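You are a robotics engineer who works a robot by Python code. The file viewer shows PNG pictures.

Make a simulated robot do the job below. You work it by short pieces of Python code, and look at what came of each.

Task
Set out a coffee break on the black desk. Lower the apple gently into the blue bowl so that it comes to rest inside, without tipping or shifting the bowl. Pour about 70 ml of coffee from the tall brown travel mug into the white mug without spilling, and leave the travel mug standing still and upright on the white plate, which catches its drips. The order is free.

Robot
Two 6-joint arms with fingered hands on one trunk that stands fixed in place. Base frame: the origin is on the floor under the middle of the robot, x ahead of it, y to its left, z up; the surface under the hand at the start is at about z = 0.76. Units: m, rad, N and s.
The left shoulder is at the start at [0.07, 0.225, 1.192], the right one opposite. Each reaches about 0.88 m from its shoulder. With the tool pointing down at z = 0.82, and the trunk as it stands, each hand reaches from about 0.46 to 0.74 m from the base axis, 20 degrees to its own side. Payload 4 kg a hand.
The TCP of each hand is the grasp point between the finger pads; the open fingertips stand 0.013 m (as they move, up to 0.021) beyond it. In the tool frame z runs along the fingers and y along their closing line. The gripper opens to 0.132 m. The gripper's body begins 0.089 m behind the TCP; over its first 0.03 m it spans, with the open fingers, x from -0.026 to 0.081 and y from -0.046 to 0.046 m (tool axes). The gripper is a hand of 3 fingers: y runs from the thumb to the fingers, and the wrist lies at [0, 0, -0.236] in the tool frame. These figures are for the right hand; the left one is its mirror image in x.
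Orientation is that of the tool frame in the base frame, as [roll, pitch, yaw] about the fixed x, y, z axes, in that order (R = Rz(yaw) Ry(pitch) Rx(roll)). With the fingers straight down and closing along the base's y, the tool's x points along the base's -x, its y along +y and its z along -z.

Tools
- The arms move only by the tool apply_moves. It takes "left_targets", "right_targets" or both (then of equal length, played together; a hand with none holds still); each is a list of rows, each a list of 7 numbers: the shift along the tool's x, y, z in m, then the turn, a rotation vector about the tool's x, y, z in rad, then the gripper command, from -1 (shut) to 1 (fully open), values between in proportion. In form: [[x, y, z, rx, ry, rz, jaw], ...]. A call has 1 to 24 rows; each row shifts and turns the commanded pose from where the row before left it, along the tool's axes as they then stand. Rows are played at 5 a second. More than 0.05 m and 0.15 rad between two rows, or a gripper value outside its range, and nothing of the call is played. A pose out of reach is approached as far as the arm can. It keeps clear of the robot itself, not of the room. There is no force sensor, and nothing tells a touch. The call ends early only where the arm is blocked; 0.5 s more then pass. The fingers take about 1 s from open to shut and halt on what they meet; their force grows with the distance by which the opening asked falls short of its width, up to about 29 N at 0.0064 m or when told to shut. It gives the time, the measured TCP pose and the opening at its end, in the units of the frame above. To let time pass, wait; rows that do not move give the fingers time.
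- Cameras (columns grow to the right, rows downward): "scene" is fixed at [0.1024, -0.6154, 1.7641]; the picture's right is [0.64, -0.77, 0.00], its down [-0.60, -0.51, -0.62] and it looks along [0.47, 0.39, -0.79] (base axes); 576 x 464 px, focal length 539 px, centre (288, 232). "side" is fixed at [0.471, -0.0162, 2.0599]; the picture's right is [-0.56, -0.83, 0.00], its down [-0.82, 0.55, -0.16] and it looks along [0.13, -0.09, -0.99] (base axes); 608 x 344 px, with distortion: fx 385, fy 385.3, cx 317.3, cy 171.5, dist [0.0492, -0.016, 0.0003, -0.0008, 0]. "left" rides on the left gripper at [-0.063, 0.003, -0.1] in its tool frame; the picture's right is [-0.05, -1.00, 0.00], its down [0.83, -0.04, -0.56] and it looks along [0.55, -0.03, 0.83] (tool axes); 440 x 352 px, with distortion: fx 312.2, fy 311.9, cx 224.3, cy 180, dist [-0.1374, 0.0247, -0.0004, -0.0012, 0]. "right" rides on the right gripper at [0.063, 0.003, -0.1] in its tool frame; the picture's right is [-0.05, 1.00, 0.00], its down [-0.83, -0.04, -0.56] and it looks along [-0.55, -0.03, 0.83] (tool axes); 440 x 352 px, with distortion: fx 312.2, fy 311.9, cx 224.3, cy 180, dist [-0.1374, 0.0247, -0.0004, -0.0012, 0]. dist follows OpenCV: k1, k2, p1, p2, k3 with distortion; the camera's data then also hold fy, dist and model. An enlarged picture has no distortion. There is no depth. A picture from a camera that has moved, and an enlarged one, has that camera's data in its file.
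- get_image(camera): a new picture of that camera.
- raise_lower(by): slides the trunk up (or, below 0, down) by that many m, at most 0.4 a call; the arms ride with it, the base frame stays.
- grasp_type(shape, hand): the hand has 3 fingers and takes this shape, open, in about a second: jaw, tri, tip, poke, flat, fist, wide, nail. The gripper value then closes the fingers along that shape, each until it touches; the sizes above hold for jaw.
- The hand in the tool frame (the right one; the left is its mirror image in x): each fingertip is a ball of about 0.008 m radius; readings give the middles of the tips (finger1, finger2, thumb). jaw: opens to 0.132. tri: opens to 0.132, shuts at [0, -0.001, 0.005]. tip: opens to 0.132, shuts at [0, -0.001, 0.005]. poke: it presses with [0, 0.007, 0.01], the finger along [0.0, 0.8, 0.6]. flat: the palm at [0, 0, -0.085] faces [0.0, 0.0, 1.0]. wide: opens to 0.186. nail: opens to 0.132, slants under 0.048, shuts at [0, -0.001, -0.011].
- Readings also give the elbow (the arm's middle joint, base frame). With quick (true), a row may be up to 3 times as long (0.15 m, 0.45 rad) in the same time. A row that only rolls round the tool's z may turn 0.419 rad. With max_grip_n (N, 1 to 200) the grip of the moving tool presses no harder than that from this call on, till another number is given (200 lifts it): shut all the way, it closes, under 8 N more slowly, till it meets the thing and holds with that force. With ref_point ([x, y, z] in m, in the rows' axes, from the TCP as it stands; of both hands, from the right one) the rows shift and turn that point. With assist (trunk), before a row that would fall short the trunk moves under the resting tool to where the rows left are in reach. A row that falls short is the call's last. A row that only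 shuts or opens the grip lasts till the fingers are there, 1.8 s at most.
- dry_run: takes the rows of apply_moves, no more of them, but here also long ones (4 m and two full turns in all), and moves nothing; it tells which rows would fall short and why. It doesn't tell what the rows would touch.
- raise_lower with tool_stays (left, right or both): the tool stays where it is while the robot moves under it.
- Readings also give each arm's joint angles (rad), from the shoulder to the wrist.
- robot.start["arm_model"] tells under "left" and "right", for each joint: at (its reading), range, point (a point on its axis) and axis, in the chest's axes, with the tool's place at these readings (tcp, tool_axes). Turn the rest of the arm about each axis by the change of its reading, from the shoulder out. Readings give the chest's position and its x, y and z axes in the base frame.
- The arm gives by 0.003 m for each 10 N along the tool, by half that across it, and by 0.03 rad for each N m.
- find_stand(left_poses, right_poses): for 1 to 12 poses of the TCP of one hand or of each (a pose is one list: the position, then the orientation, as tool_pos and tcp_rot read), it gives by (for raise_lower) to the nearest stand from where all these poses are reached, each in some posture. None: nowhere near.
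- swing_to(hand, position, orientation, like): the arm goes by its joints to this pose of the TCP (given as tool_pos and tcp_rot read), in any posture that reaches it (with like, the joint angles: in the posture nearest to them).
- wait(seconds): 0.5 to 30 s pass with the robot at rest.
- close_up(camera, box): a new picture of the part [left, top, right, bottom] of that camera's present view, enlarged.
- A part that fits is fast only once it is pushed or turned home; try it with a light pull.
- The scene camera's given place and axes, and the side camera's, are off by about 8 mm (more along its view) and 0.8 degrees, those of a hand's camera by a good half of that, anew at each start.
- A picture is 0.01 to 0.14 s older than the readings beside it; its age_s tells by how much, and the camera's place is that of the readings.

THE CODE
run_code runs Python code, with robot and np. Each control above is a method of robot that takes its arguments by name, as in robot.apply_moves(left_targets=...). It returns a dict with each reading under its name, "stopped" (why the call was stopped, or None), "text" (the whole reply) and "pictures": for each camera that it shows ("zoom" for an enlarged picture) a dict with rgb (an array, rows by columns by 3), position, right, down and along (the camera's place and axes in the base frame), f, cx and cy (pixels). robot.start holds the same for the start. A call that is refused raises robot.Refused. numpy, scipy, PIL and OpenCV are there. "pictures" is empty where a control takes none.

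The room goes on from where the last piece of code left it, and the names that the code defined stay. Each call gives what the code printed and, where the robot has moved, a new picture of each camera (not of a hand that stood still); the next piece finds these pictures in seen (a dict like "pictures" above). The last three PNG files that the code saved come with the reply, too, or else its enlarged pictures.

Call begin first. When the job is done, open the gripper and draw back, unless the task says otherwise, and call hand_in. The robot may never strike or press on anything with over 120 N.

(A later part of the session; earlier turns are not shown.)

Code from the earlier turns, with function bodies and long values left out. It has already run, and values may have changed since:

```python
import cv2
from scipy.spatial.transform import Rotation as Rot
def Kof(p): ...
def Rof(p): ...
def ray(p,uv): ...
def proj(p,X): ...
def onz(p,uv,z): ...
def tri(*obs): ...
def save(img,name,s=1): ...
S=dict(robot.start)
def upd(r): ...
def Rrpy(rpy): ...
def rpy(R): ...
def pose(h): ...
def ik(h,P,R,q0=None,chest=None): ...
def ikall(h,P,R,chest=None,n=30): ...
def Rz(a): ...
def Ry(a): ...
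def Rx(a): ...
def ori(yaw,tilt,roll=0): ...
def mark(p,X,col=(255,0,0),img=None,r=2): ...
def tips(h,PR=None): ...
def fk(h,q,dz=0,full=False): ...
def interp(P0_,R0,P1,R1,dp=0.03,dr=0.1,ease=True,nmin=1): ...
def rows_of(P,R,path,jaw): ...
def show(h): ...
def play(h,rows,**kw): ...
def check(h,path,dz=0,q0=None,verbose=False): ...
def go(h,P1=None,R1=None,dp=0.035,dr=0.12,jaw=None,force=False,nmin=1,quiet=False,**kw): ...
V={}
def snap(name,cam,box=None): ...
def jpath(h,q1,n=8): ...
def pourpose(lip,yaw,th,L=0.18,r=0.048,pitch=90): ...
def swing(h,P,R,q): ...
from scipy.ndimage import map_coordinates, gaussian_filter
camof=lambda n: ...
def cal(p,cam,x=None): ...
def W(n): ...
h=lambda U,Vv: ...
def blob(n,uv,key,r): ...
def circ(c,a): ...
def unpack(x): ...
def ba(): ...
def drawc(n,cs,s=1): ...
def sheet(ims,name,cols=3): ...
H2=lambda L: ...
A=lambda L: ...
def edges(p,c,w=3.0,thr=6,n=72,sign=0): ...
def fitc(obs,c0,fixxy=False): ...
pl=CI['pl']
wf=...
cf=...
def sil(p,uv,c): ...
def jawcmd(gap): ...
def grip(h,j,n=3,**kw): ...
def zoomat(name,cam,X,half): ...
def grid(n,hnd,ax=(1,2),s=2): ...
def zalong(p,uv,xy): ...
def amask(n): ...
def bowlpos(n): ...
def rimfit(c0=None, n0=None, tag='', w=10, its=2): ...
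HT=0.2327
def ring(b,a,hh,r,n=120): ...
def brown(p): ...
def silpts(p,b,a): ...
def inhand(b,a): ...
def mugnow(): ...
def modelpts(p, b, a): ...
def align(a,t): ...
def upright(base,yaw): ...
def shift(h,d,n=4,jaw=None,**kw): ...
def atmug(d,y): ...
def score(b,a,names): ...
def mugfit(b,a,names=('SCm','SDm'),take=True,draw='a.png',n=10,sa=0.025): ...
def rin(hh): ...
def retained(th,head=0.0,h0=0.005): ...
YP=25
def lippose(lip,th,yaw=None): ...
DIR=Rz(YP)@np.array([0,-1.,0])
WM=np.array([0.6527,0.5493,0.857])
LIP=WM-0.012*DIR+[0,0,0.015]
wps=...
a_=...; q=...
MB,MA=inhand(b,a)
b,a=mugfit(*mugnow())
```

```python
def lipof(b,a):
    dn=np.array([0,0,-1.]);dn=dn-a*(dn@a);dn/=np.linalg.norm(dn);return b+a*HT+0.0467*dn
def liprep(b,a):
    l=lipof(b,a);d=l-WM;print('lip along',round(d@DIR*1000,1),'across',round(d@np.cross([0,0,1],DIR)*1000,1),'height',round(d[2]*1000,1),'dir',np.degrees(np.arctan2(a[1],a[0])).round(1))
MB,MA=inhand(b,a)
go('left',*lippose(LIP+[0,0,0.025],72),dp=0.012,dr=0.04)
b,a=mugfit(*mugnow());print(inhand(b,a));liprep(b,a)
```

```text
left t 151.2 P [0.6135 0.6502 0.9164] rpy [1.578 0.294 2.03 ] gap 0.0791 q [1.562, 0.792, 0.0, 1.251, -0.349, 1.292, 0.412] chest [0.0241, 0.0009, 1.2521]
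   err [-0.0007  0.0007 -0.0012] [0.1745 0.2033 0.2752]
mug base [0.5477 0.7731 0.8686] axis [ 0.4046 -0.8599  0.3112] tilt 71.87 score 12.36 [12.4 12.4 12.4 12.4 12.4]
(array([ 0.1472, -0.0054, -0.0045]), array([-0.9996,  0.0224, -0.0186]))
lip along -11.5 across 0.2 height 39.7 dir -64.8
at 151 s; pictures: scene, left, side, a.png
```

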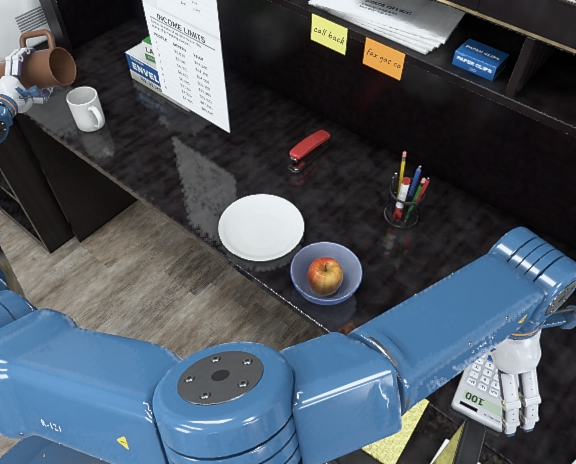

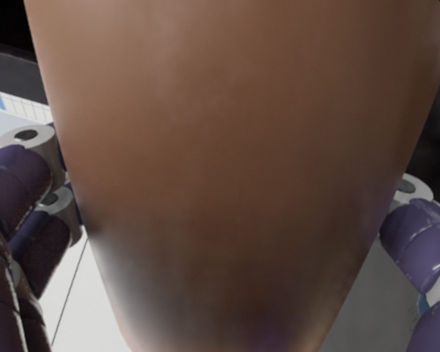

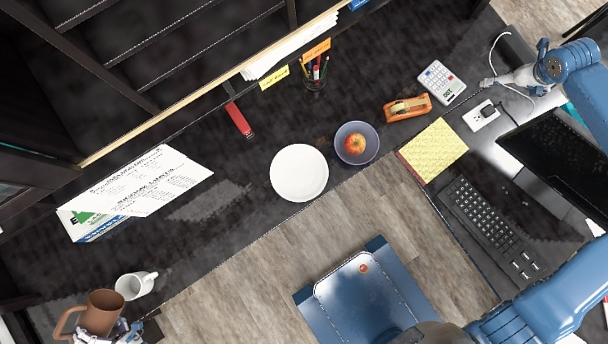

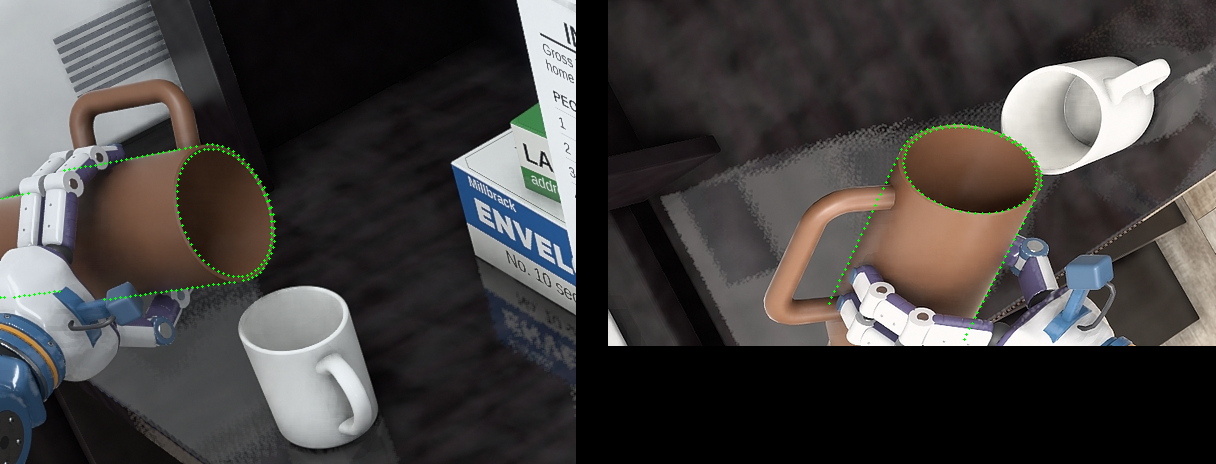

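```python
MB,MA=inhand(b,a);LIP=WM-0.011*DIR+[0,0,0.017]
go('left',*lippose(LIP,77),dp=0.006,dr=0.02)
b,a=mugfit(*mugnow(),draw=None);print(inhand(b,a));liprep(b,a)
BD=[72,262,174,320];BS=[30,55,126,132]
snap('SDp0','side',BD);snap('SCp0','scene',BS)
def bright(im,g=0.6): return (255*(im/255.)**g).astype(np.uint8)
save(bright(V['SDp0']['rgb']),'a.png',1.8);save(bright(V['SCp0']['rgb']),'b.png',1.5)
```

```text
left t 152.8 P [0.6142 0.6486 0.9012] rpy [1.571 0.204 2.026] gap 0.0787 q [1.494, 0.756, 0.0, 1.197, -0.311, 1.299, 0.358] chest [0.0239, 0.0009, 1.2521]
   err [-0.0005  0.0008 -0.0011] [ 0.1211 -0.1825  0.0357]
mug base [0.5489 0.7763 0.8669] axis [ 0.4072 -0.8862  0.2211] tilt 77.23 score 12.07 [12.1 12.1 12.1 12.1 12.1]
(array([ 0.1474, -0.0045, -0.0025]), array([-0.9995,  0.019 , -0.0238]))
lip along -12.4 across 0.5 height 15.8 dir -65.3
at 154 s; pictures: scene, left, side, a.png, b.png
```

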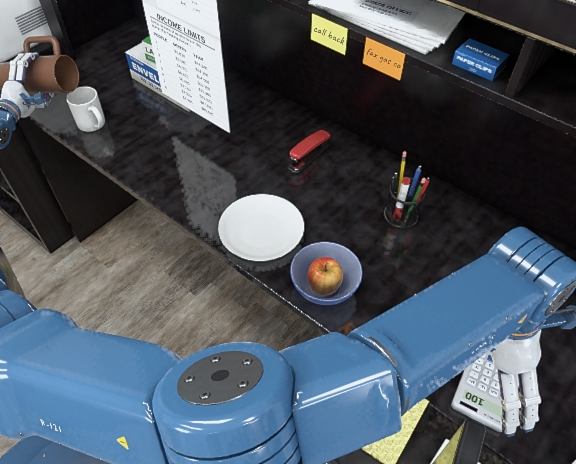

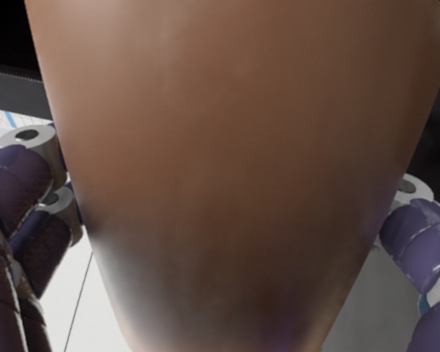

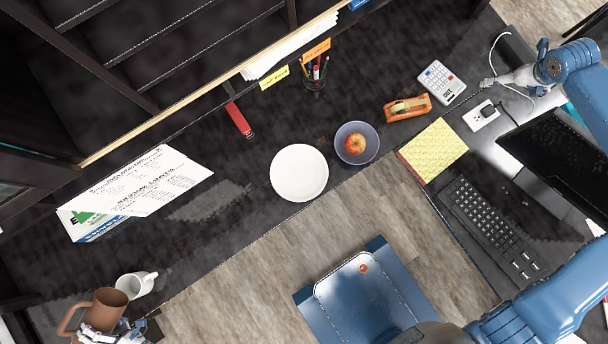

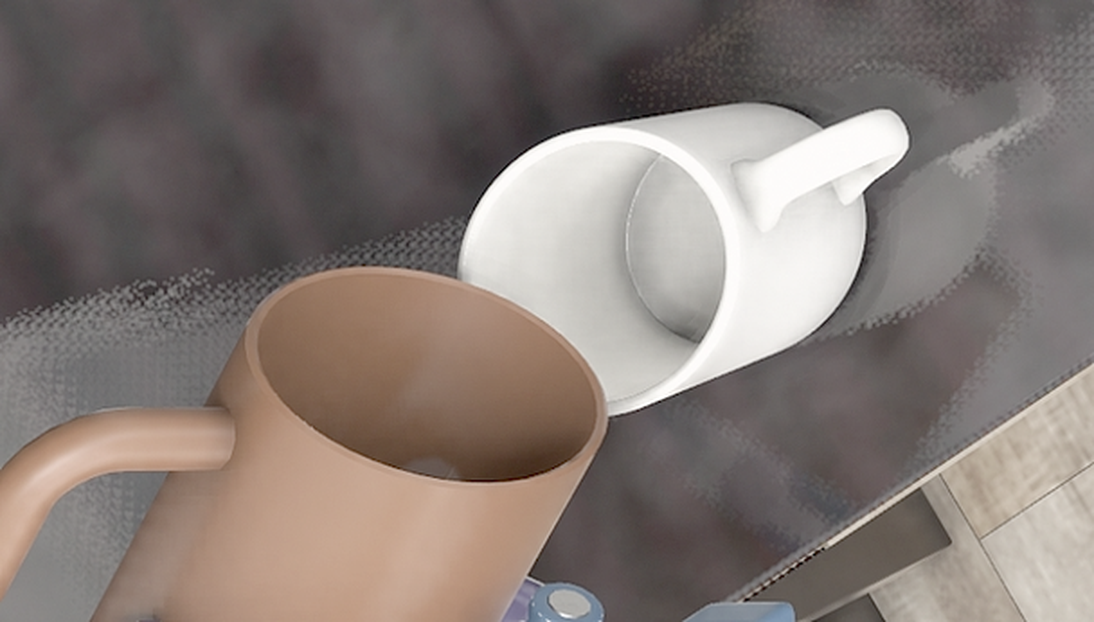

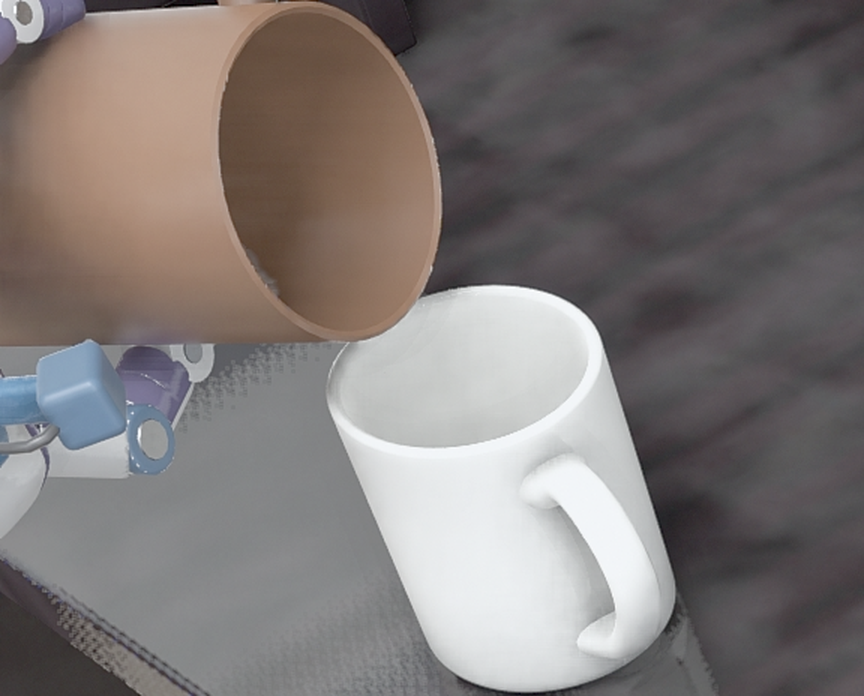

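```python
from scipy.optimize import brentq
MB,MA=inhand(b,a);P,R=pose('left');LT=R.T@(lipof(b,a)-P);AX=R.T@np.cross([0,0,1.],DIR);print(LT,AX)
def tongue(n,uv,b,a):
    p=W(n);l=lipof(b,a);dn=(l-b-a*HT)/0.0467;l=b+a*HT+dn*0.0437;s=np.arange(0,0.12,0.0005);u=proj(p,l-s[:,None]*a);j=np.linalg.norm(u-uv,axis=1).argmin();th=np.degrees(np.arccos(a[2]))
    return s[j],np.linalg.norm(u[j]-uv).round(1),round(retained(th,-s[j]*a[2]))
print('tongue',tongue('SDp0',np.array([440,459])/1.8,b,a))
TH=77.2
def tilt(steps):
    global TH
    rows=[]
    for d in steps:
        rv=AX*np.radians(d);rows.append([*map(float,LT-Rot.from_rotvec(rv).apply(LT)),*map(float,rv),-1]);TH+=d
    return play('left',rows)
def handtilt(): return np.degrees(np.arccos((pose('left')[1]@MA)[2]))
Z0=wf[0][2]
def rw(z_): return 0.0341+(z_-Z0)*(0.0362-0.0341)/(0.853-Z0)
def vol(z_): r=rw(z_);return np.pi*(z_-Z0)*(r*r+r*0.0341+0.0341**2)/3*1e6
WC=wf[0][:2];va=np.arctan2(*(WC-W('SDp0')['position'][:2])[[1,0]])
ANG=va+np.radians(np.arange(-50,51,2.5));ZZ=np.arange(Z0-0.006,Z0+0.04,0.0002)
_X=np.array([[[WC[0]+rw(z_)*np.cos(t),WC[1]+rw(z_)*np.sin(t),z_] for z_ in ZZ] for t in ANG]);_U=proj(W('SDp0'),_X.reshape(-1,3)).reshape(len(ANG),len(ZZ),2)
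def level(p,det=False):
    g=p['rgb'].astype(float).mean(2);pr=map_coordinates(g,[_U[...,1],_U[...,0]],order=1);zs=[]
    for row in pr:
        hi=np.median(row[-40:]);lo=np.median(row[:20])
        if lo<0.55*hi:
            k=np.where(row<(hi+lo)/2)[0];j=k.max()
            if j<len(ZZ)-5: zs.append(np.interp((hi+lo)/2,[row[j],row[j+1]],ZZ[j:j+2]))
    if len(zs)<8: return 0.0
    if det: print(np.round(vol(np.array(zs)),0))
    return float(vol(np.median(zs)))
print(level(V['SDp0']),'70 ml at z',brentq(lambda z_:vol(z_)-70,Z0,0.85))
t0=S['clock'];tilt([0.3,0.5,0.6,0.6,0.5]);show('left');print(TH,handtilt())
b,a=mugfit(*mugnow(),draw=None,n=6);liprep(b,a)
snap('SDp1','side',BD);snap('SCp1','scene',BS)
save(bright(V['SDp1']['rgb']),'a.png',1.8);save(bright(V['SCp1']['rgb']),'b.png',1.5)
```

```text
[-0.0861 -0.0468 -0.0083] [-0.0185 -0.0036  0.9998]
tongue (np.float64(0.049), np.float64(7.2), 115)
0.0 70 ml at z 0.7852858606117779
left t 154.8 P [0.6155 0.6464 0.9074] rpy [1.574 0.166 2.025] gap 0.0787 q [1.517, 0.763, 0.0, 1.22, -0.319, 1.302, 0.305] chest [0.0239, 0.0009, 1.2521]
79.69999999999999 79.40128505222285
mug base [0.548  0.775  0.8758] axis [ 0.4127 -0.8917  0.1857] tilt 79.3 score 12.22 [12.2 12.2 12.2 12.2 12.2]
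lip along -11.5 across -0.2 height 16.1 dir -65.2
at 155 s; pictures: scene, left, side, a.png, b.png
```

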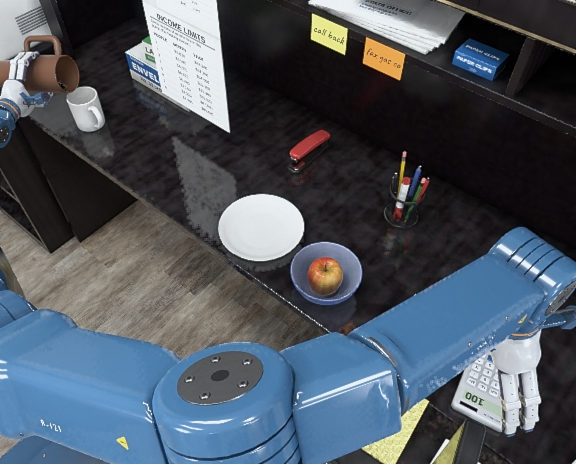

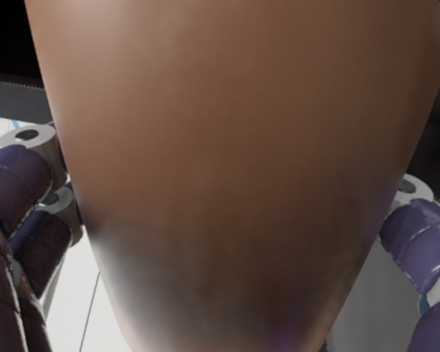

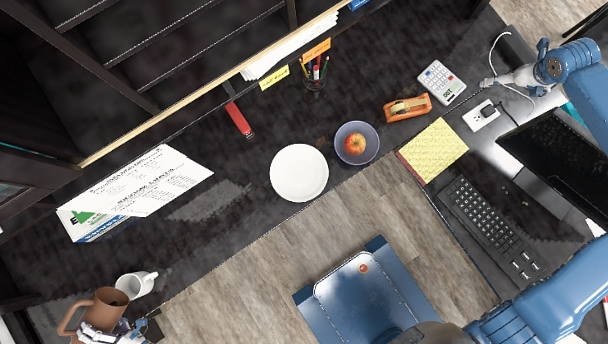

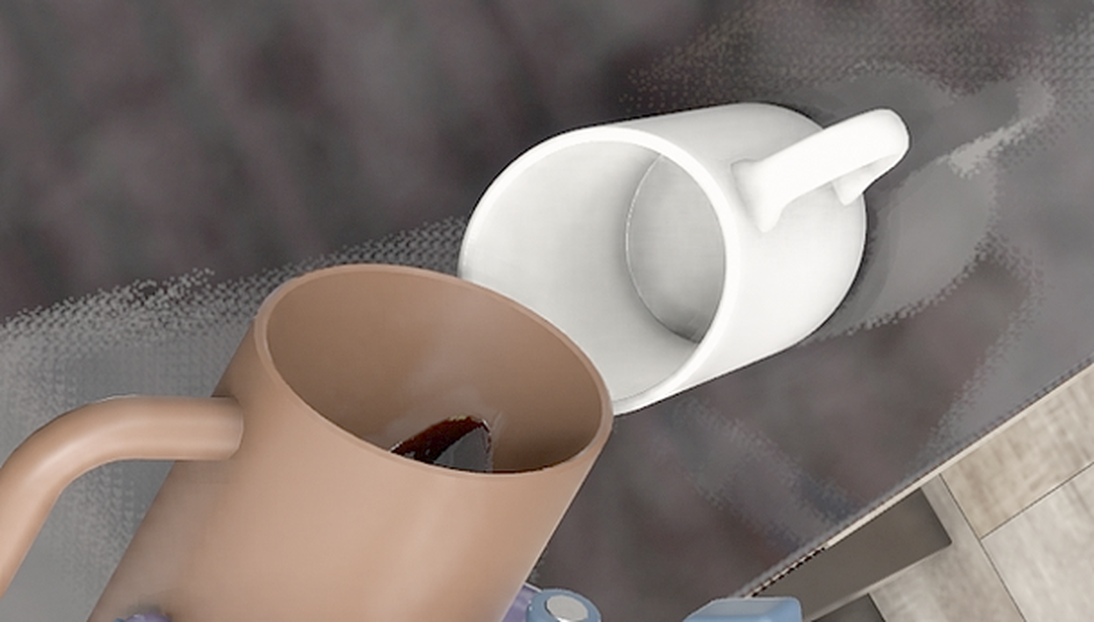

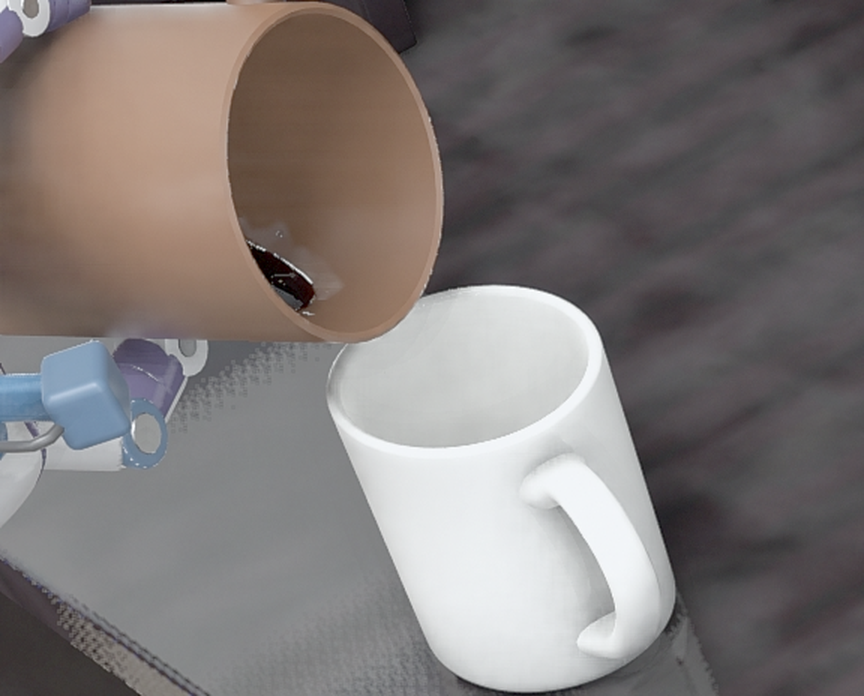

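```python
import time
print('tongue',tongue('SDp1',np.array([480,416])/1.8,b,a))
log=[];FR=[]
def look(scene=False):
    r=robot.close_up(camera='side',box=BD);p=r['pictures']['zoom'];v=level(p);FR.append(p['rgb'][50:250,200:460])
    if scene: FR.append(robot.close_up(camera='scene',box=BS)['pictures']['zoom']['rgb'][150:350,150:410])
    log.append((round(time.time()-T0,2),r.get('clock'),round(v,1)));return v
T0=time.time()
try:
    tilt([0.5,0.8,0.9,0.8,0.6,0.4]);print('at',S['clock'],TH,handtilt(),time.time()-T0)
    for i in range(4):
        v=look(True)
        if v>40: break
finally:
    tilt([-1,-1.5,-1.5,-1]);print('back',S['clock'],TH,handtilt(),time.time()-T0)
upd(robot.wait(seconds=1.0))
look(True);print(log)
sheet([bright(f) for f in FR],'a.png',4)
snap('SDp2','side',BD);snap('SCp2','scene',BS);print(level(V['SDp2'],True))
save(bright(V['SDp2']['rgb']),'b.png',1.8);save(bright(V['SCp2']['rgb']),'c.png',1.5)
```

```text
tongue (np.float64(0.032), np.float64(0.5), 112)
at 156.9 83.69999999999999 83.58950605249917 8.462284088134766
back 158.9 78.69999999999999 78.65529167639613 34.907004594802856
[(13.04, None, 32.4), (17.41, None, 26.0), (22.01, None, 22.4), (26.64, None, 23.3), (43.35, None, 30.5)]
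[23. 24. 24. 25. 26. 26. 27. 27. 27. 28. 28. 29. 28. 23. 24. 24. 22. 25. 24. 25. 31. 31. 31. 31. 32. 31. 32. 32. 32. 32. 33. 34. 34. 35. 35. 36. 79. 85. 37.
 38. 38.]
30.51523481052201
at 160 s; pictures: scene, side, a.png, b.png, c.png
```

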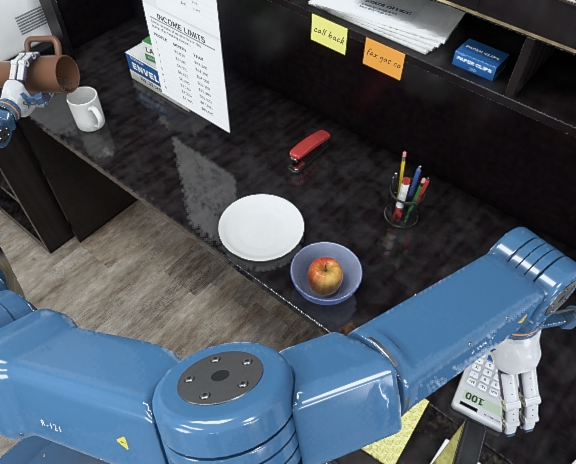

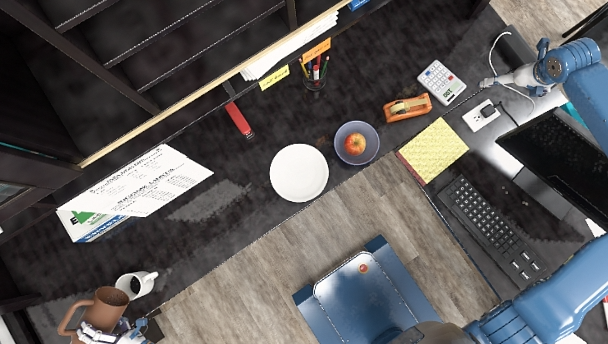

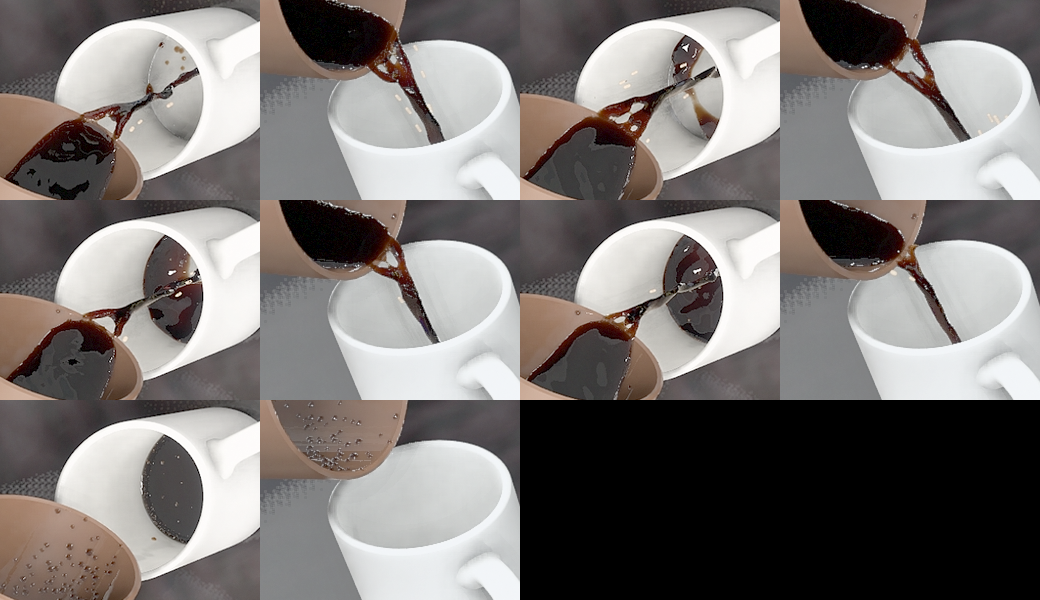

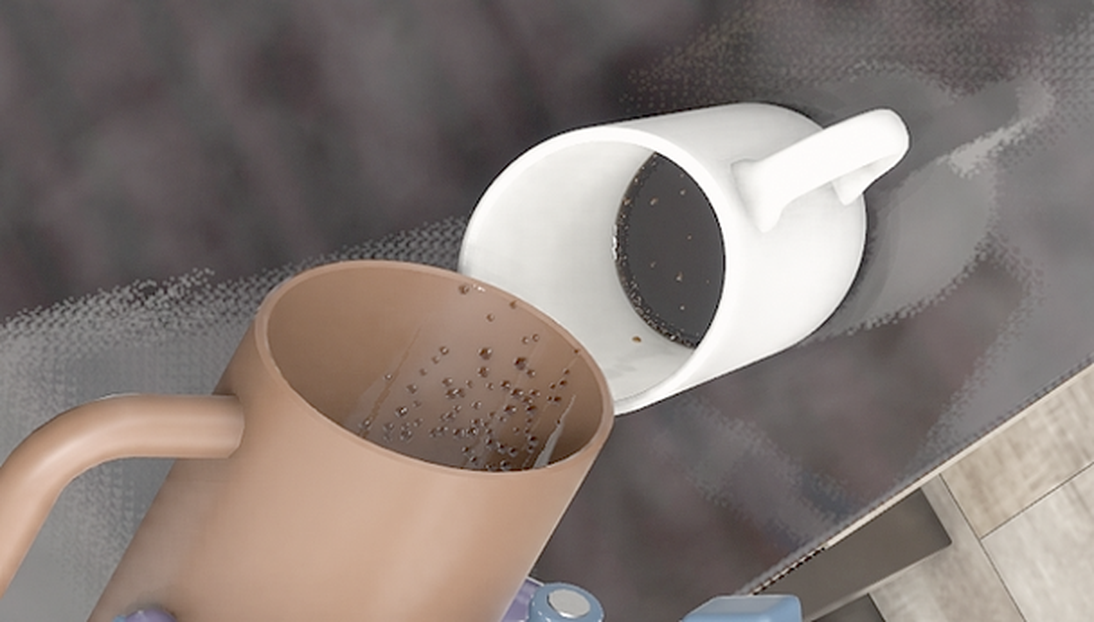

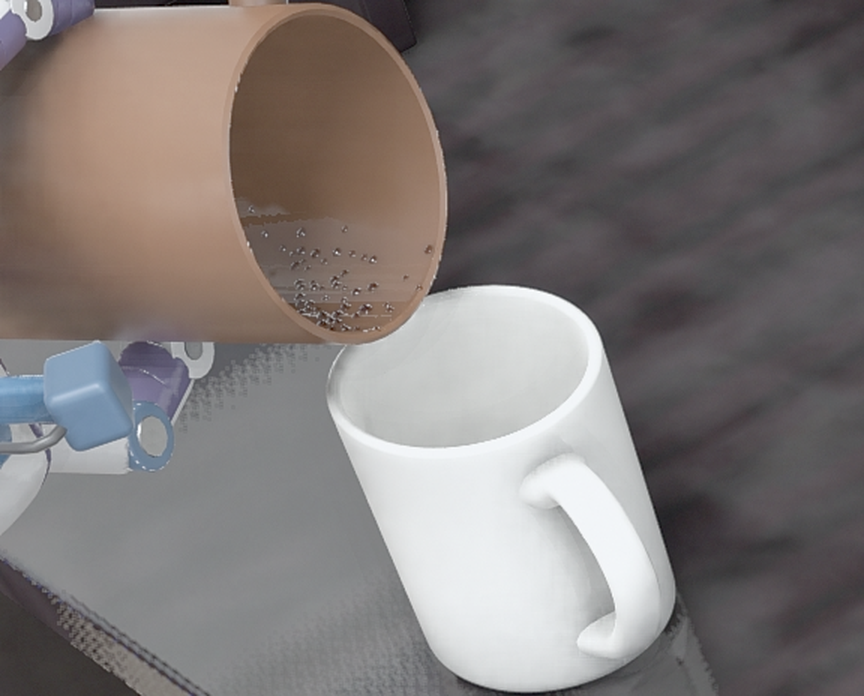

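```python
def floorz(p):
    g=gaussian_filter(p['rgb'].astype(float).mean(2),0.5);pr=map_coordinates(g,[_U[...,1],_U[...,0]],order=3);return pr
pr0=(floorz(V['SDp0'])+floorz(V['SDp1']))/2;pr2=floorz(V['SDp2'])
import matplotlib;matplotlib.use('Agg');import matplotlib.pyplot as plt
fig,ax=plt.subplots(1,2,figsize=(13,6))
for a_,pr in zip(ax,(pr0,pr2)):
    a_.imshow(pr.T[:130],origin='lower',aspect='auto',cmap='gray',extent=[-50,50,vol(ZZ[0]),vol(ZZ[130])]);a_.grid(alpha=0.3)
fig.savefig('a.png',dpi=90)
print(np.round([vol(ZZ[:70][np.abs(np.gradient(r[:70])).argmax()]) for r in pr0]))
```

```text
Traceback (most recent call last):
  File "code58", line 5, in <module>
    import matplotlib;matplotlib.use('Agg');import matplotlib.pyplot as plt
    ^^^^^^^^^^^^^^^^^
ModuleNotFoundError: No module named 'matplotlib'
at 160 s; pictures: none, as the robot has not moved
```

```python
def unwrap(pr,n=150):
    im=cv2.resize(np.clip(pr[:,:n].T[::-1],0,255).astype(np.uint8),(410,n*4),interpolation=cv2.INTER_LINEAR);im=cv2.cvtColor(im,cv2.COLOR_GRAY2RGB)
    for v in range(0,90,10):
        y=int((n-0.5-np.interp(v,vol(ZZ),np.arange(len(ZZ))))*4);cv2.line(im,(0,y),(25,y),(255,0,0),1);cv2.line(im,(195,y),(215,y),(255,0,0),1);cv2.line(im,(385,y),(410,y),(255,0,0),1);cv2.putText(im,str(v),(28,y+4),0,0.45,(255,0,0),1)
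    return im
sheet([unwrap(pr0),unwrap(pr2)],'a.png',2)
print(np.round([vol(ZZ[:70][np.abs(np.gradient(r[:70])).argmax()]) for r in pr0]))
```

```text
[-5. -3. -1. -3. -1. -1. -1. -2. -1. -1. -0.  1.  3.  1.  1.  1.  1.  2.  2.  4.  4.  4.  4.  3.  4.  4.  4.  4.  4.  4.  5.  4.  5.  5.  5. 12. 12. 12. 12.
 12. 12.]
at 160 s; pictures: a.png
```

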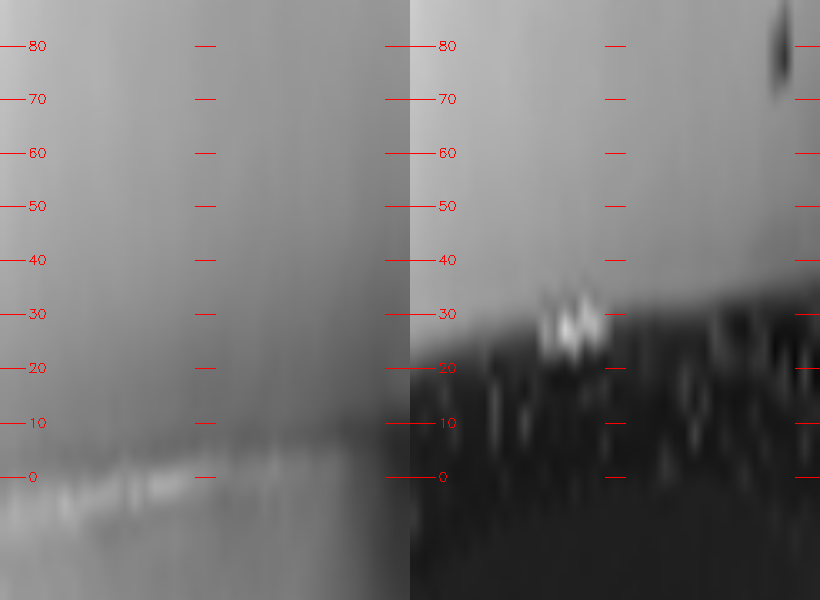

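```python
tilt([0.4,0.7,0.7,0.5]);upd(robot.wait(seconds=1.5));print(TH,handtilt())
b,a=mugfit(*mugnow(),draw=None,n=6);liprep(b,a)
snap('SDp3','side',BD);print(level(V['SDp3']))
def scaleimg(n,b,a):
    p=W(n);l=lipof(b,a);dn=(l-b-a*HT)/0.0467;l=b+a*HT+dn*0.0437;im=cv2.resize(bright(p['rgb']),None,fx=3,fy=3,interpolation=cv2.INTER_CUBIC);th=np.degrees(np.arccos(a[2]))
    for s in np.arange(0,0.051,0.01):
        u=(proj(p,l-s*a)+.5)*3;cv2.circle(im,(int(u[0]),int(u[1])),2,(0,255,0),-1);cv2.putText(im,str(round(retained(th,-s*a[2]))),(int(u[0])+60,int(u[1])+5),0,0.5,(0,255,0),1)
    return im[350:900,400:1300]
save(scaleimg('SDp3',b,a),'a.png')
```

```text
81.0 81.00373409607411
mug base [0.5495 0.7737 0.8815] axis [ 0.4119 -0.897   0.1605] tilt 80.76 score 11.8 [11.8 11.8 11.8 11.8 11.8]
lip along -9.8 across -0.1 height 15.8 dir -65.3
30.59228980901419
at 163 s; pictures: scene, left, side, a.png
```

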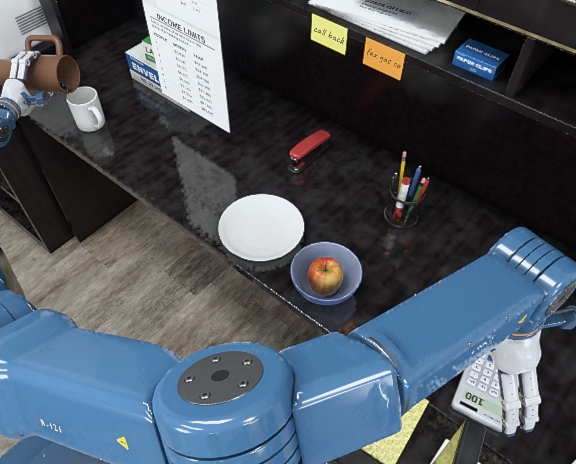

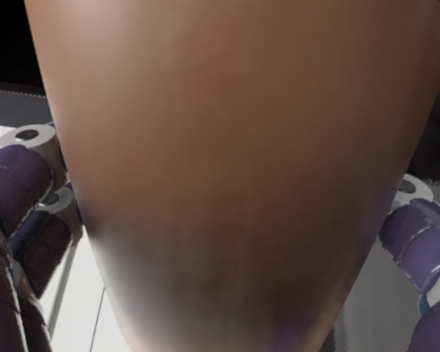

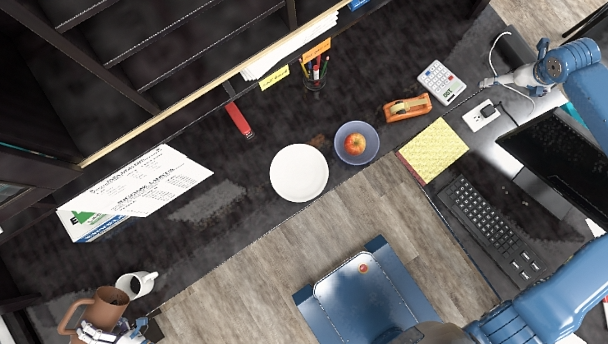

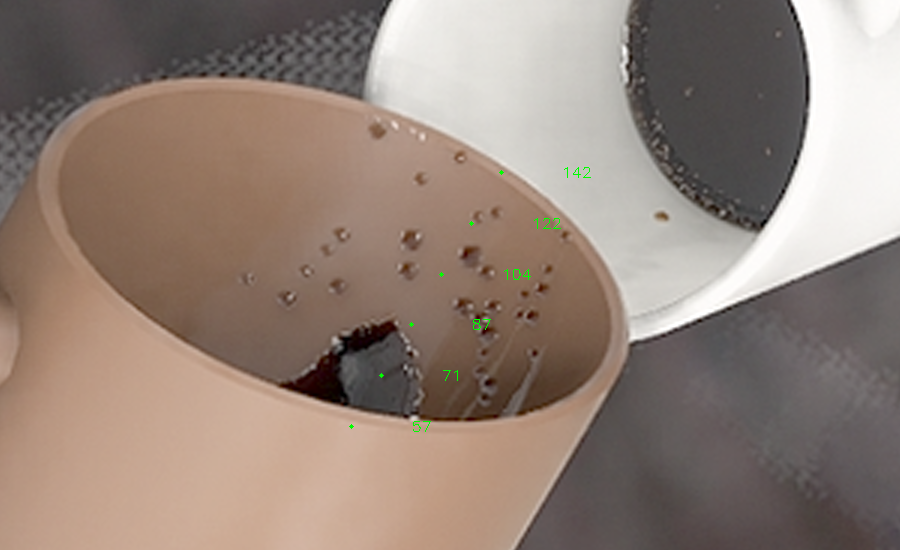

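```python
shift('left',-0.003*DIR,3)
log=[];FR=[];T0=time.time()
try:
    tilt([0.5,0.8,0.7,0.5,0.4,0.35,0.3,0.25,0.2]);print('at',S['clock'],TH,handtilt())
    for i in range(16):
        v=look(i%4==0)
        if v>=68: break
        if i>=3: time.sleep(0.15)
finally:
    tilt([-1.2,-1.5,-1.3]);print('back',S['clock'],TH,handtilt())
upd(robot.wait(seconds=1.5))
look(True);print(log)
sheet([bright(f) for f in FR],'a.png',5)
snap('SDp4','side',BD);print(level(V['SDp4'],True))
save(bright(V['SDp4']['rgb']),'b.png',1.8)
```

```text
left t 164.0 P [0.6157 0.6475 0.9084] rpy [1.575 0.138 2.021] gap 0.0786 q [1.524, 0.77, 0.0, 1.22, -0.332, 1.293, 0.279] chest [0.0241, 0.0009, 1.2521]
at 166.3 85.0 84.84554555077695
back 169.1 81.0 80.84010721412578
[(18.05, None, 46.5), (20.47, None, 51.8), (22.94, None, 54.1), (25.01, None, 54.4), (30.12, None, 58.0), (33.12, None, 60.2), (36.69, None, 63.9), (40.31, None, 68.9), (61.18, None, 72.7)]
[ 62.  62.  63.  64.  64.  64.  65.  65. 115.  65.  65.  66.  66.  60.  61.  61.  61.  62.  63.  64.  68.  68.  69.  69.  69.  69.  69.  69.  70.  70.  70.
  71.  71.  72.  71.  72.  76.  85.  73.  73.  74.]
68.0690767811536
at 171 s; pictures: scene, left, side, a.png, b.png
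```

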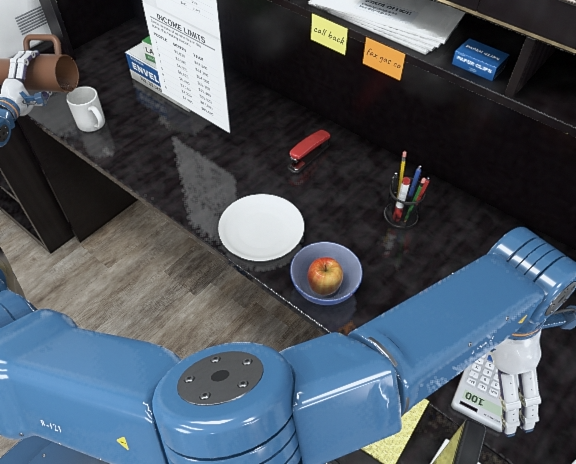

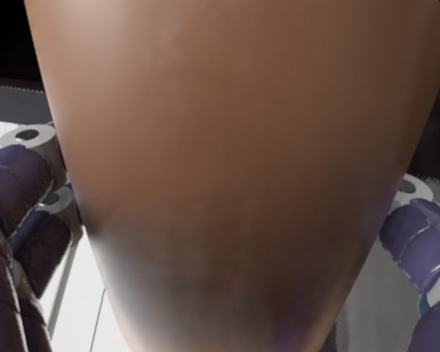

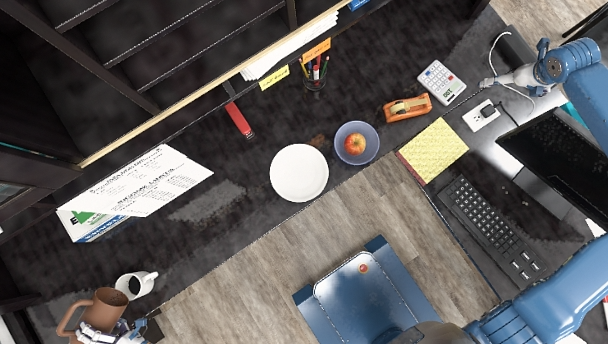

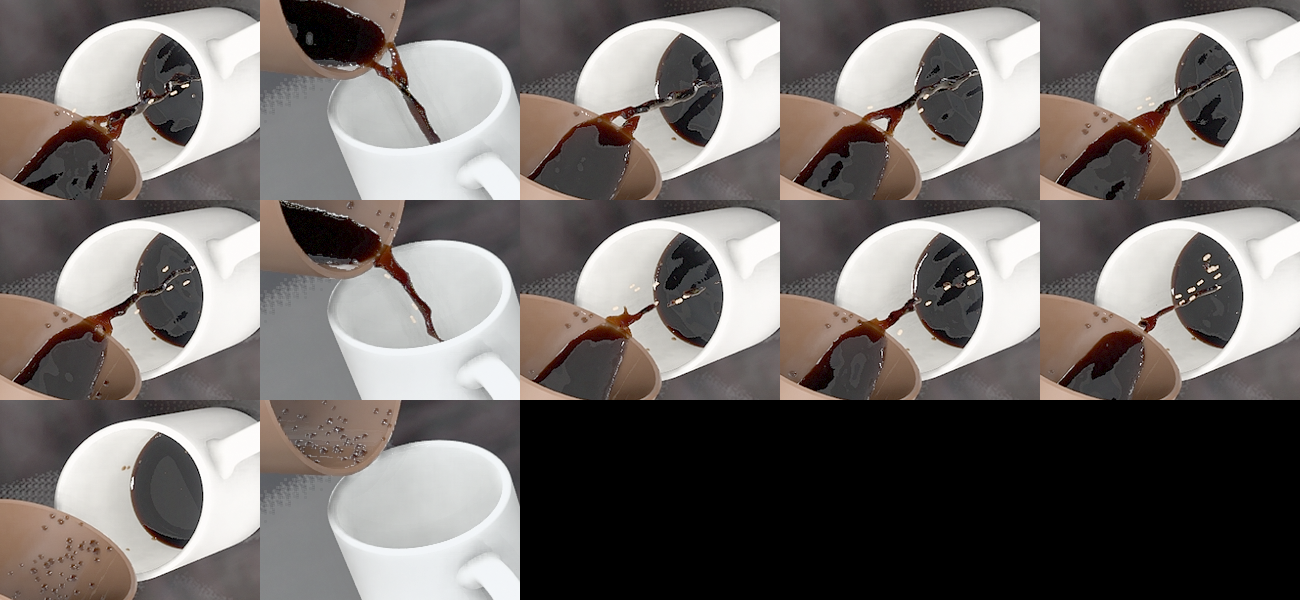

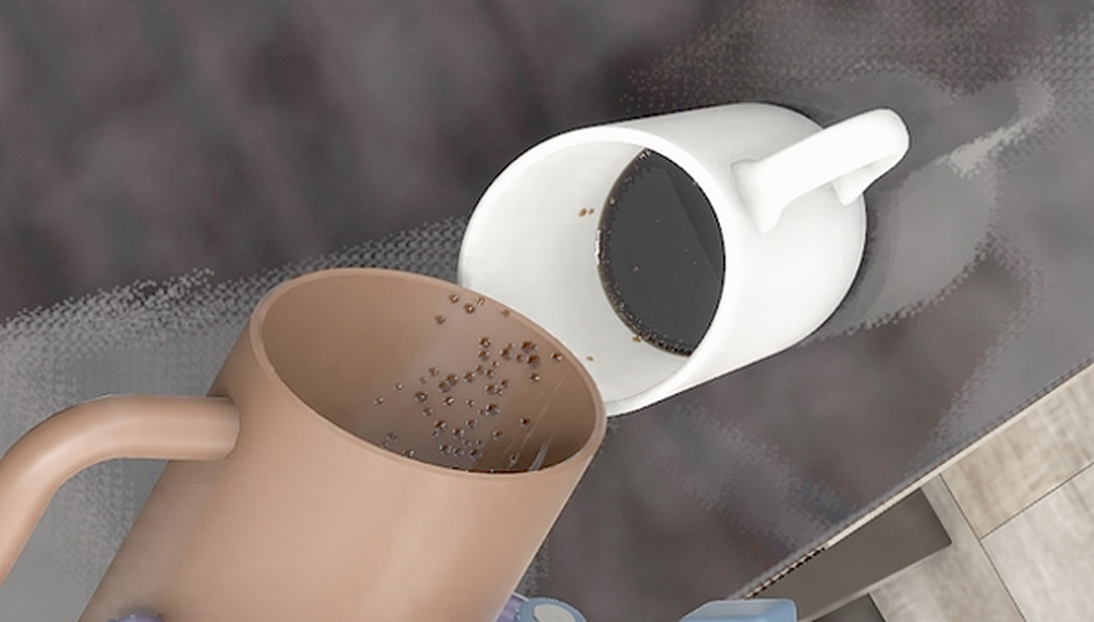

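```python
tilt([0.4,0.7,0.7,0.5]);upd(robot.wait(seconds=2));print(TH,handtilt())
b,a=mugfit(*mugnow(),draw=None,n=6);liprep(b,a)
snap('SDp5','side',BD);print(level(V['SDp5']))
save(scaleimg('SDp5',b,a),'a.png')
```

```text
83.30000000000001 83.07125381439394
mug base [0.5476 0.7766 0.8895] axis [ 0.4171 -0.9002  0.1252] tilt 82.81 score 12.1 [12.1 12.1 12.1 12.1 12.1]
lip along -13.7 across 0.3 height 15.3 dir -65.1
67.18954777261929
at 176 s; pictures: scene, side, a.png
```

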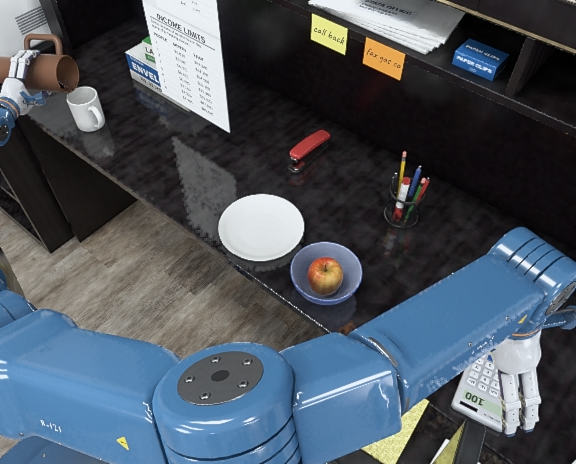

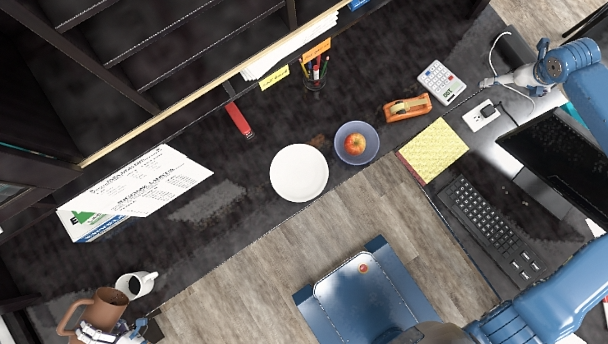

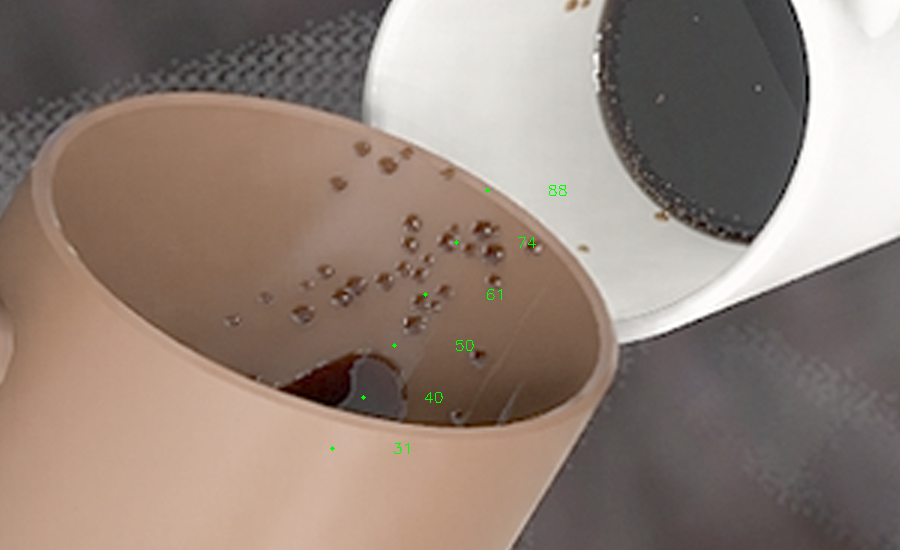

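```python
shift('left',0.003*DIR,3)
log=[];FR=[];T0=time.time()
try:
    tilt([0.5,0.7,0.6,0.4]);print('at',S['clock'],TH,handtilt())
    for i in range(6):
        v=look(i%3==0)
        if v>=73 and i>=1: break
        time.sleep(0.1)
finally:
    tilt([-1.2,-1.5,-1.3]);print('back',S['clock'],TH,handtilt())
upd(robot.wait(seconds=4))
look(True);print(log)
sheet([bright(f) for f in FR],'a.png',5)
snap('SDp6','side',BD);print(level(V['SDp6'],True))
save(bright(V['SDp6']['rgb']),'b.png',1.8)
```

```text
left t 176.8 P [0.6176 0.6429 0.9119] rpy [1.571 0.102 2.024] gap 0.0786 q [1.539, 0.768, 0.0, 1.243, -0.326, 1.306, 0.227] chest [0.024, 0.0008, 1.2521]
at 177.9 85.50000000000001 85.41560912199029
back 179.4 81.50000000000001 81.51651955176955
[(8.07, None, 67.2), (10.71, None, 72.7), (13.25, None, 74.1), (32.57, None, 76.2)]
[ 69.  70.  71.  71.  72.  72.  73.  73. 115.  73.  73.  74.  74.  70.  74.  69.  69.  70.  71.  72.  76.  76.  77.  77.  77.  77.  77.  77.  78.  78. 109.
 110.  79. 106.  92.  80.  80.  80.  81.  81.  82.]
76.30251348343555
at 183 s; pictures: scene, side, a.png, b.png
```

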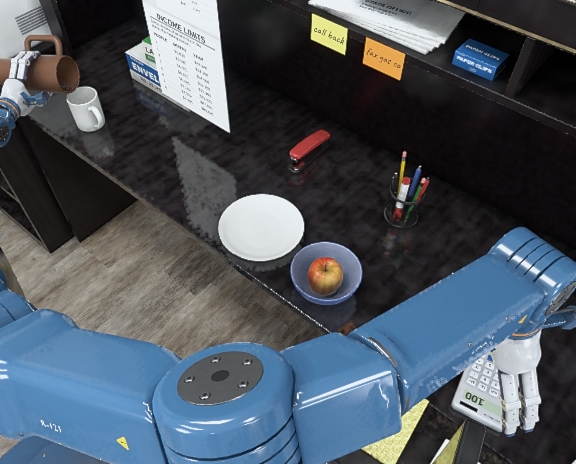

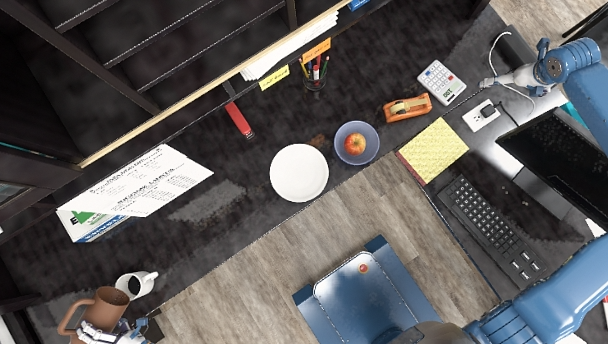

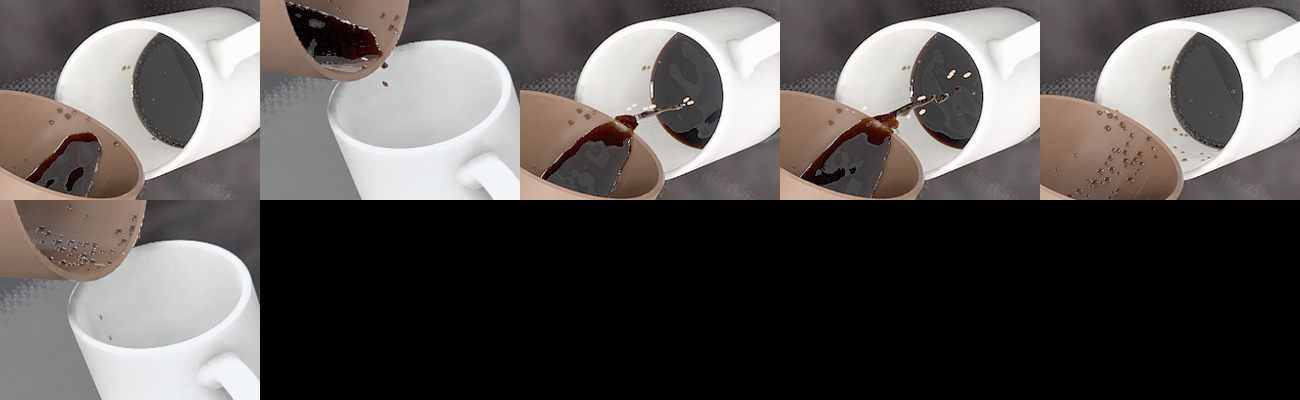

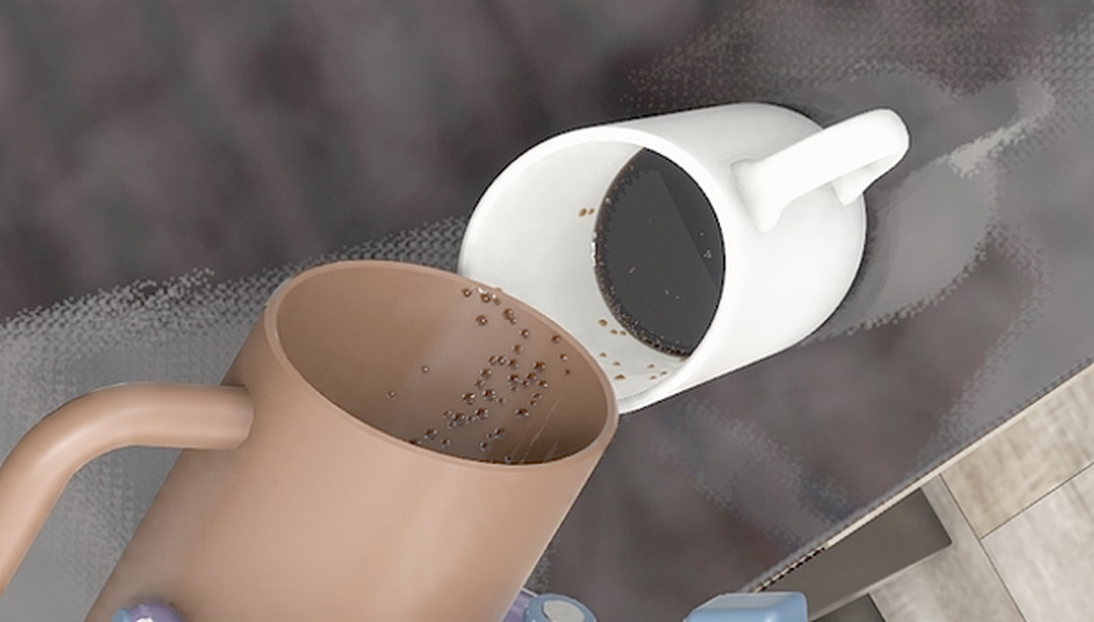

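```python
go('left',*lippose(LIP+[0,0,0.03],72),dp=0.01,dr=0.04)
go('left',*lippose(LIP+[0,0,0.11],58),dp=0.015,dr=0.06)
go('left',np.array([0.62,0.45,0.995]),ori(20,90,55),dp=0.025,dr=0.07)
go('left',np.array([0.635,0.27,0.985]),ori(10,90,45),dp=0.025,dr=0.07)
go('left',np.array([0.645,0.17,0.965]),ori(-10,90,0),dp=0.02,dr=0.08)
b,a=mugfit(*mugnow());MB,MA=inhand(b,a);print(MB,MA)
for y in(-35,-45,-50):
    Pp,Rp=upright([pl[0],pl[1],0.80],y);c=check('left',interp(*pose('left'),Pp,Rp));f_=Rz(y)@np.array([1.,0,0])
    print(y,c,check('left',interp(Pp,Rp,Pp-[0,0,0.04],Rp)+interp(Pp-[0,0,0.04],Rp,Pp-[0,0,0.04]-0.12*f_,Rp),q0=c[3]))
```

```text
left t 185.1 P [0.6138 0.647  0.9244] rpy [1.57  0.301 2.028] gap 0.0786 q [1.595, 0.805, 0.0, 1.286, -0.361, 1.299, 0.396] chest [0.0239, 0.001, 1.2521]
   err [ 0.0009 -0.002   0.0007] [-0.1015 -0.5556 -0.0927]
left t 186.8 P [0.6118 0.6521 0.9796] rpy [1.591 0.536 2.047] gap 0.0786 q [1.881, 0.976, 0.0, 1.463, -0.51, 1.197, 0.457] chest [0.0238, 0.0008, 1.2521]
   err [-0.0003  0.0014 -0.0002] [0.0453 0.3379 0.525 ]
left t 190.3 P [0.6202 0.4469 0.9961] rpy [1.569 0.611 1.913] gap 0.0784 q [1.929, 0.614, 0.0, 1.906, -0.239, 1.58, 0.41] chest [0.0239, 0.0006, 1.2521]
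   err [ 0.0002 -0.0031  0.0011] [ 0.0213 -0.0819 -0.3341]
left t 193.5 P [0.6339 0.2716 0.9824] rpy [1.572 0.78  1.746] gap 0.0784 q [1.845, 0.024, 0.0, 1.96, 0.154, 1.705, 0.796] chest [0.0248, -0.0002, 1.2497]
   err [-0.0011  0.0016 -0.0026] [ 0.2961  0.102  -0.0102]
left t 197.6 P [0.6447 0.1716 0.9654] rpy [0.829 1.568 0.655] gap 0.0782 q [1.792, -0.049, 0.0, 1.88, -0.127, 1.681, 1.566] chest [0.0249, -0.0004, 1.2497]
   err [-0.0003  0.0016  0.0004] [ 0.0976 -0.1271  0.0305]
mug base [0.6373 0.1716 0.816 ] axis [-0.0066  0.006   1.    ] tilt 0.51 score 15.72 [15.7 15.7 15.6 15.6 15.1]
[ 0.1494 -0.0016 -0.0075] [-1.      0.0069 -0.0057]
-35 (np.float64(0.0092), np.float64(0.053), np.float64(0.0), array([ 1.6941, -0.4014,  0.    ,  1.4461, -0.2335,  1.367 ,  1.6538])) (np.float64(0.0061), np.float64(0.105), np.float64(0.0), array([ 1.6246, -0.3238,  0.    ,  1.7564, -0.2903,  1.7153,  1.5305]))
-45 (np.float64(0.0), np.float64(0.061), np.float64(0.069), array([ 1.6926, -0.3329,  0.    ,  1.4086, -0.4664,  1.3478,  1.709 ])) (np.float64(0.0), np.float64(0.085), np.float64(0.077), array([ 1.6246, -0.147 ,  0.    ,  1.6709, -0.6394,  1.6215,  1.5282]))
-50 (np.float64(0.0), np.float64(0.068), np.float64(0.114), array([ 1.6785, -0.2874,  0.    ,  1.3618, -0.6051,  1.3356,  1.7498])) (np.float64(0.0), np.float64(0.096), np.float64(0.121), array([ 1.6206, -0.0776,  0.    ,  1.604 , -0.7951,  1.5691,  1.5632]))
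at 198 s; pictures: scene, left, side, a.png
```

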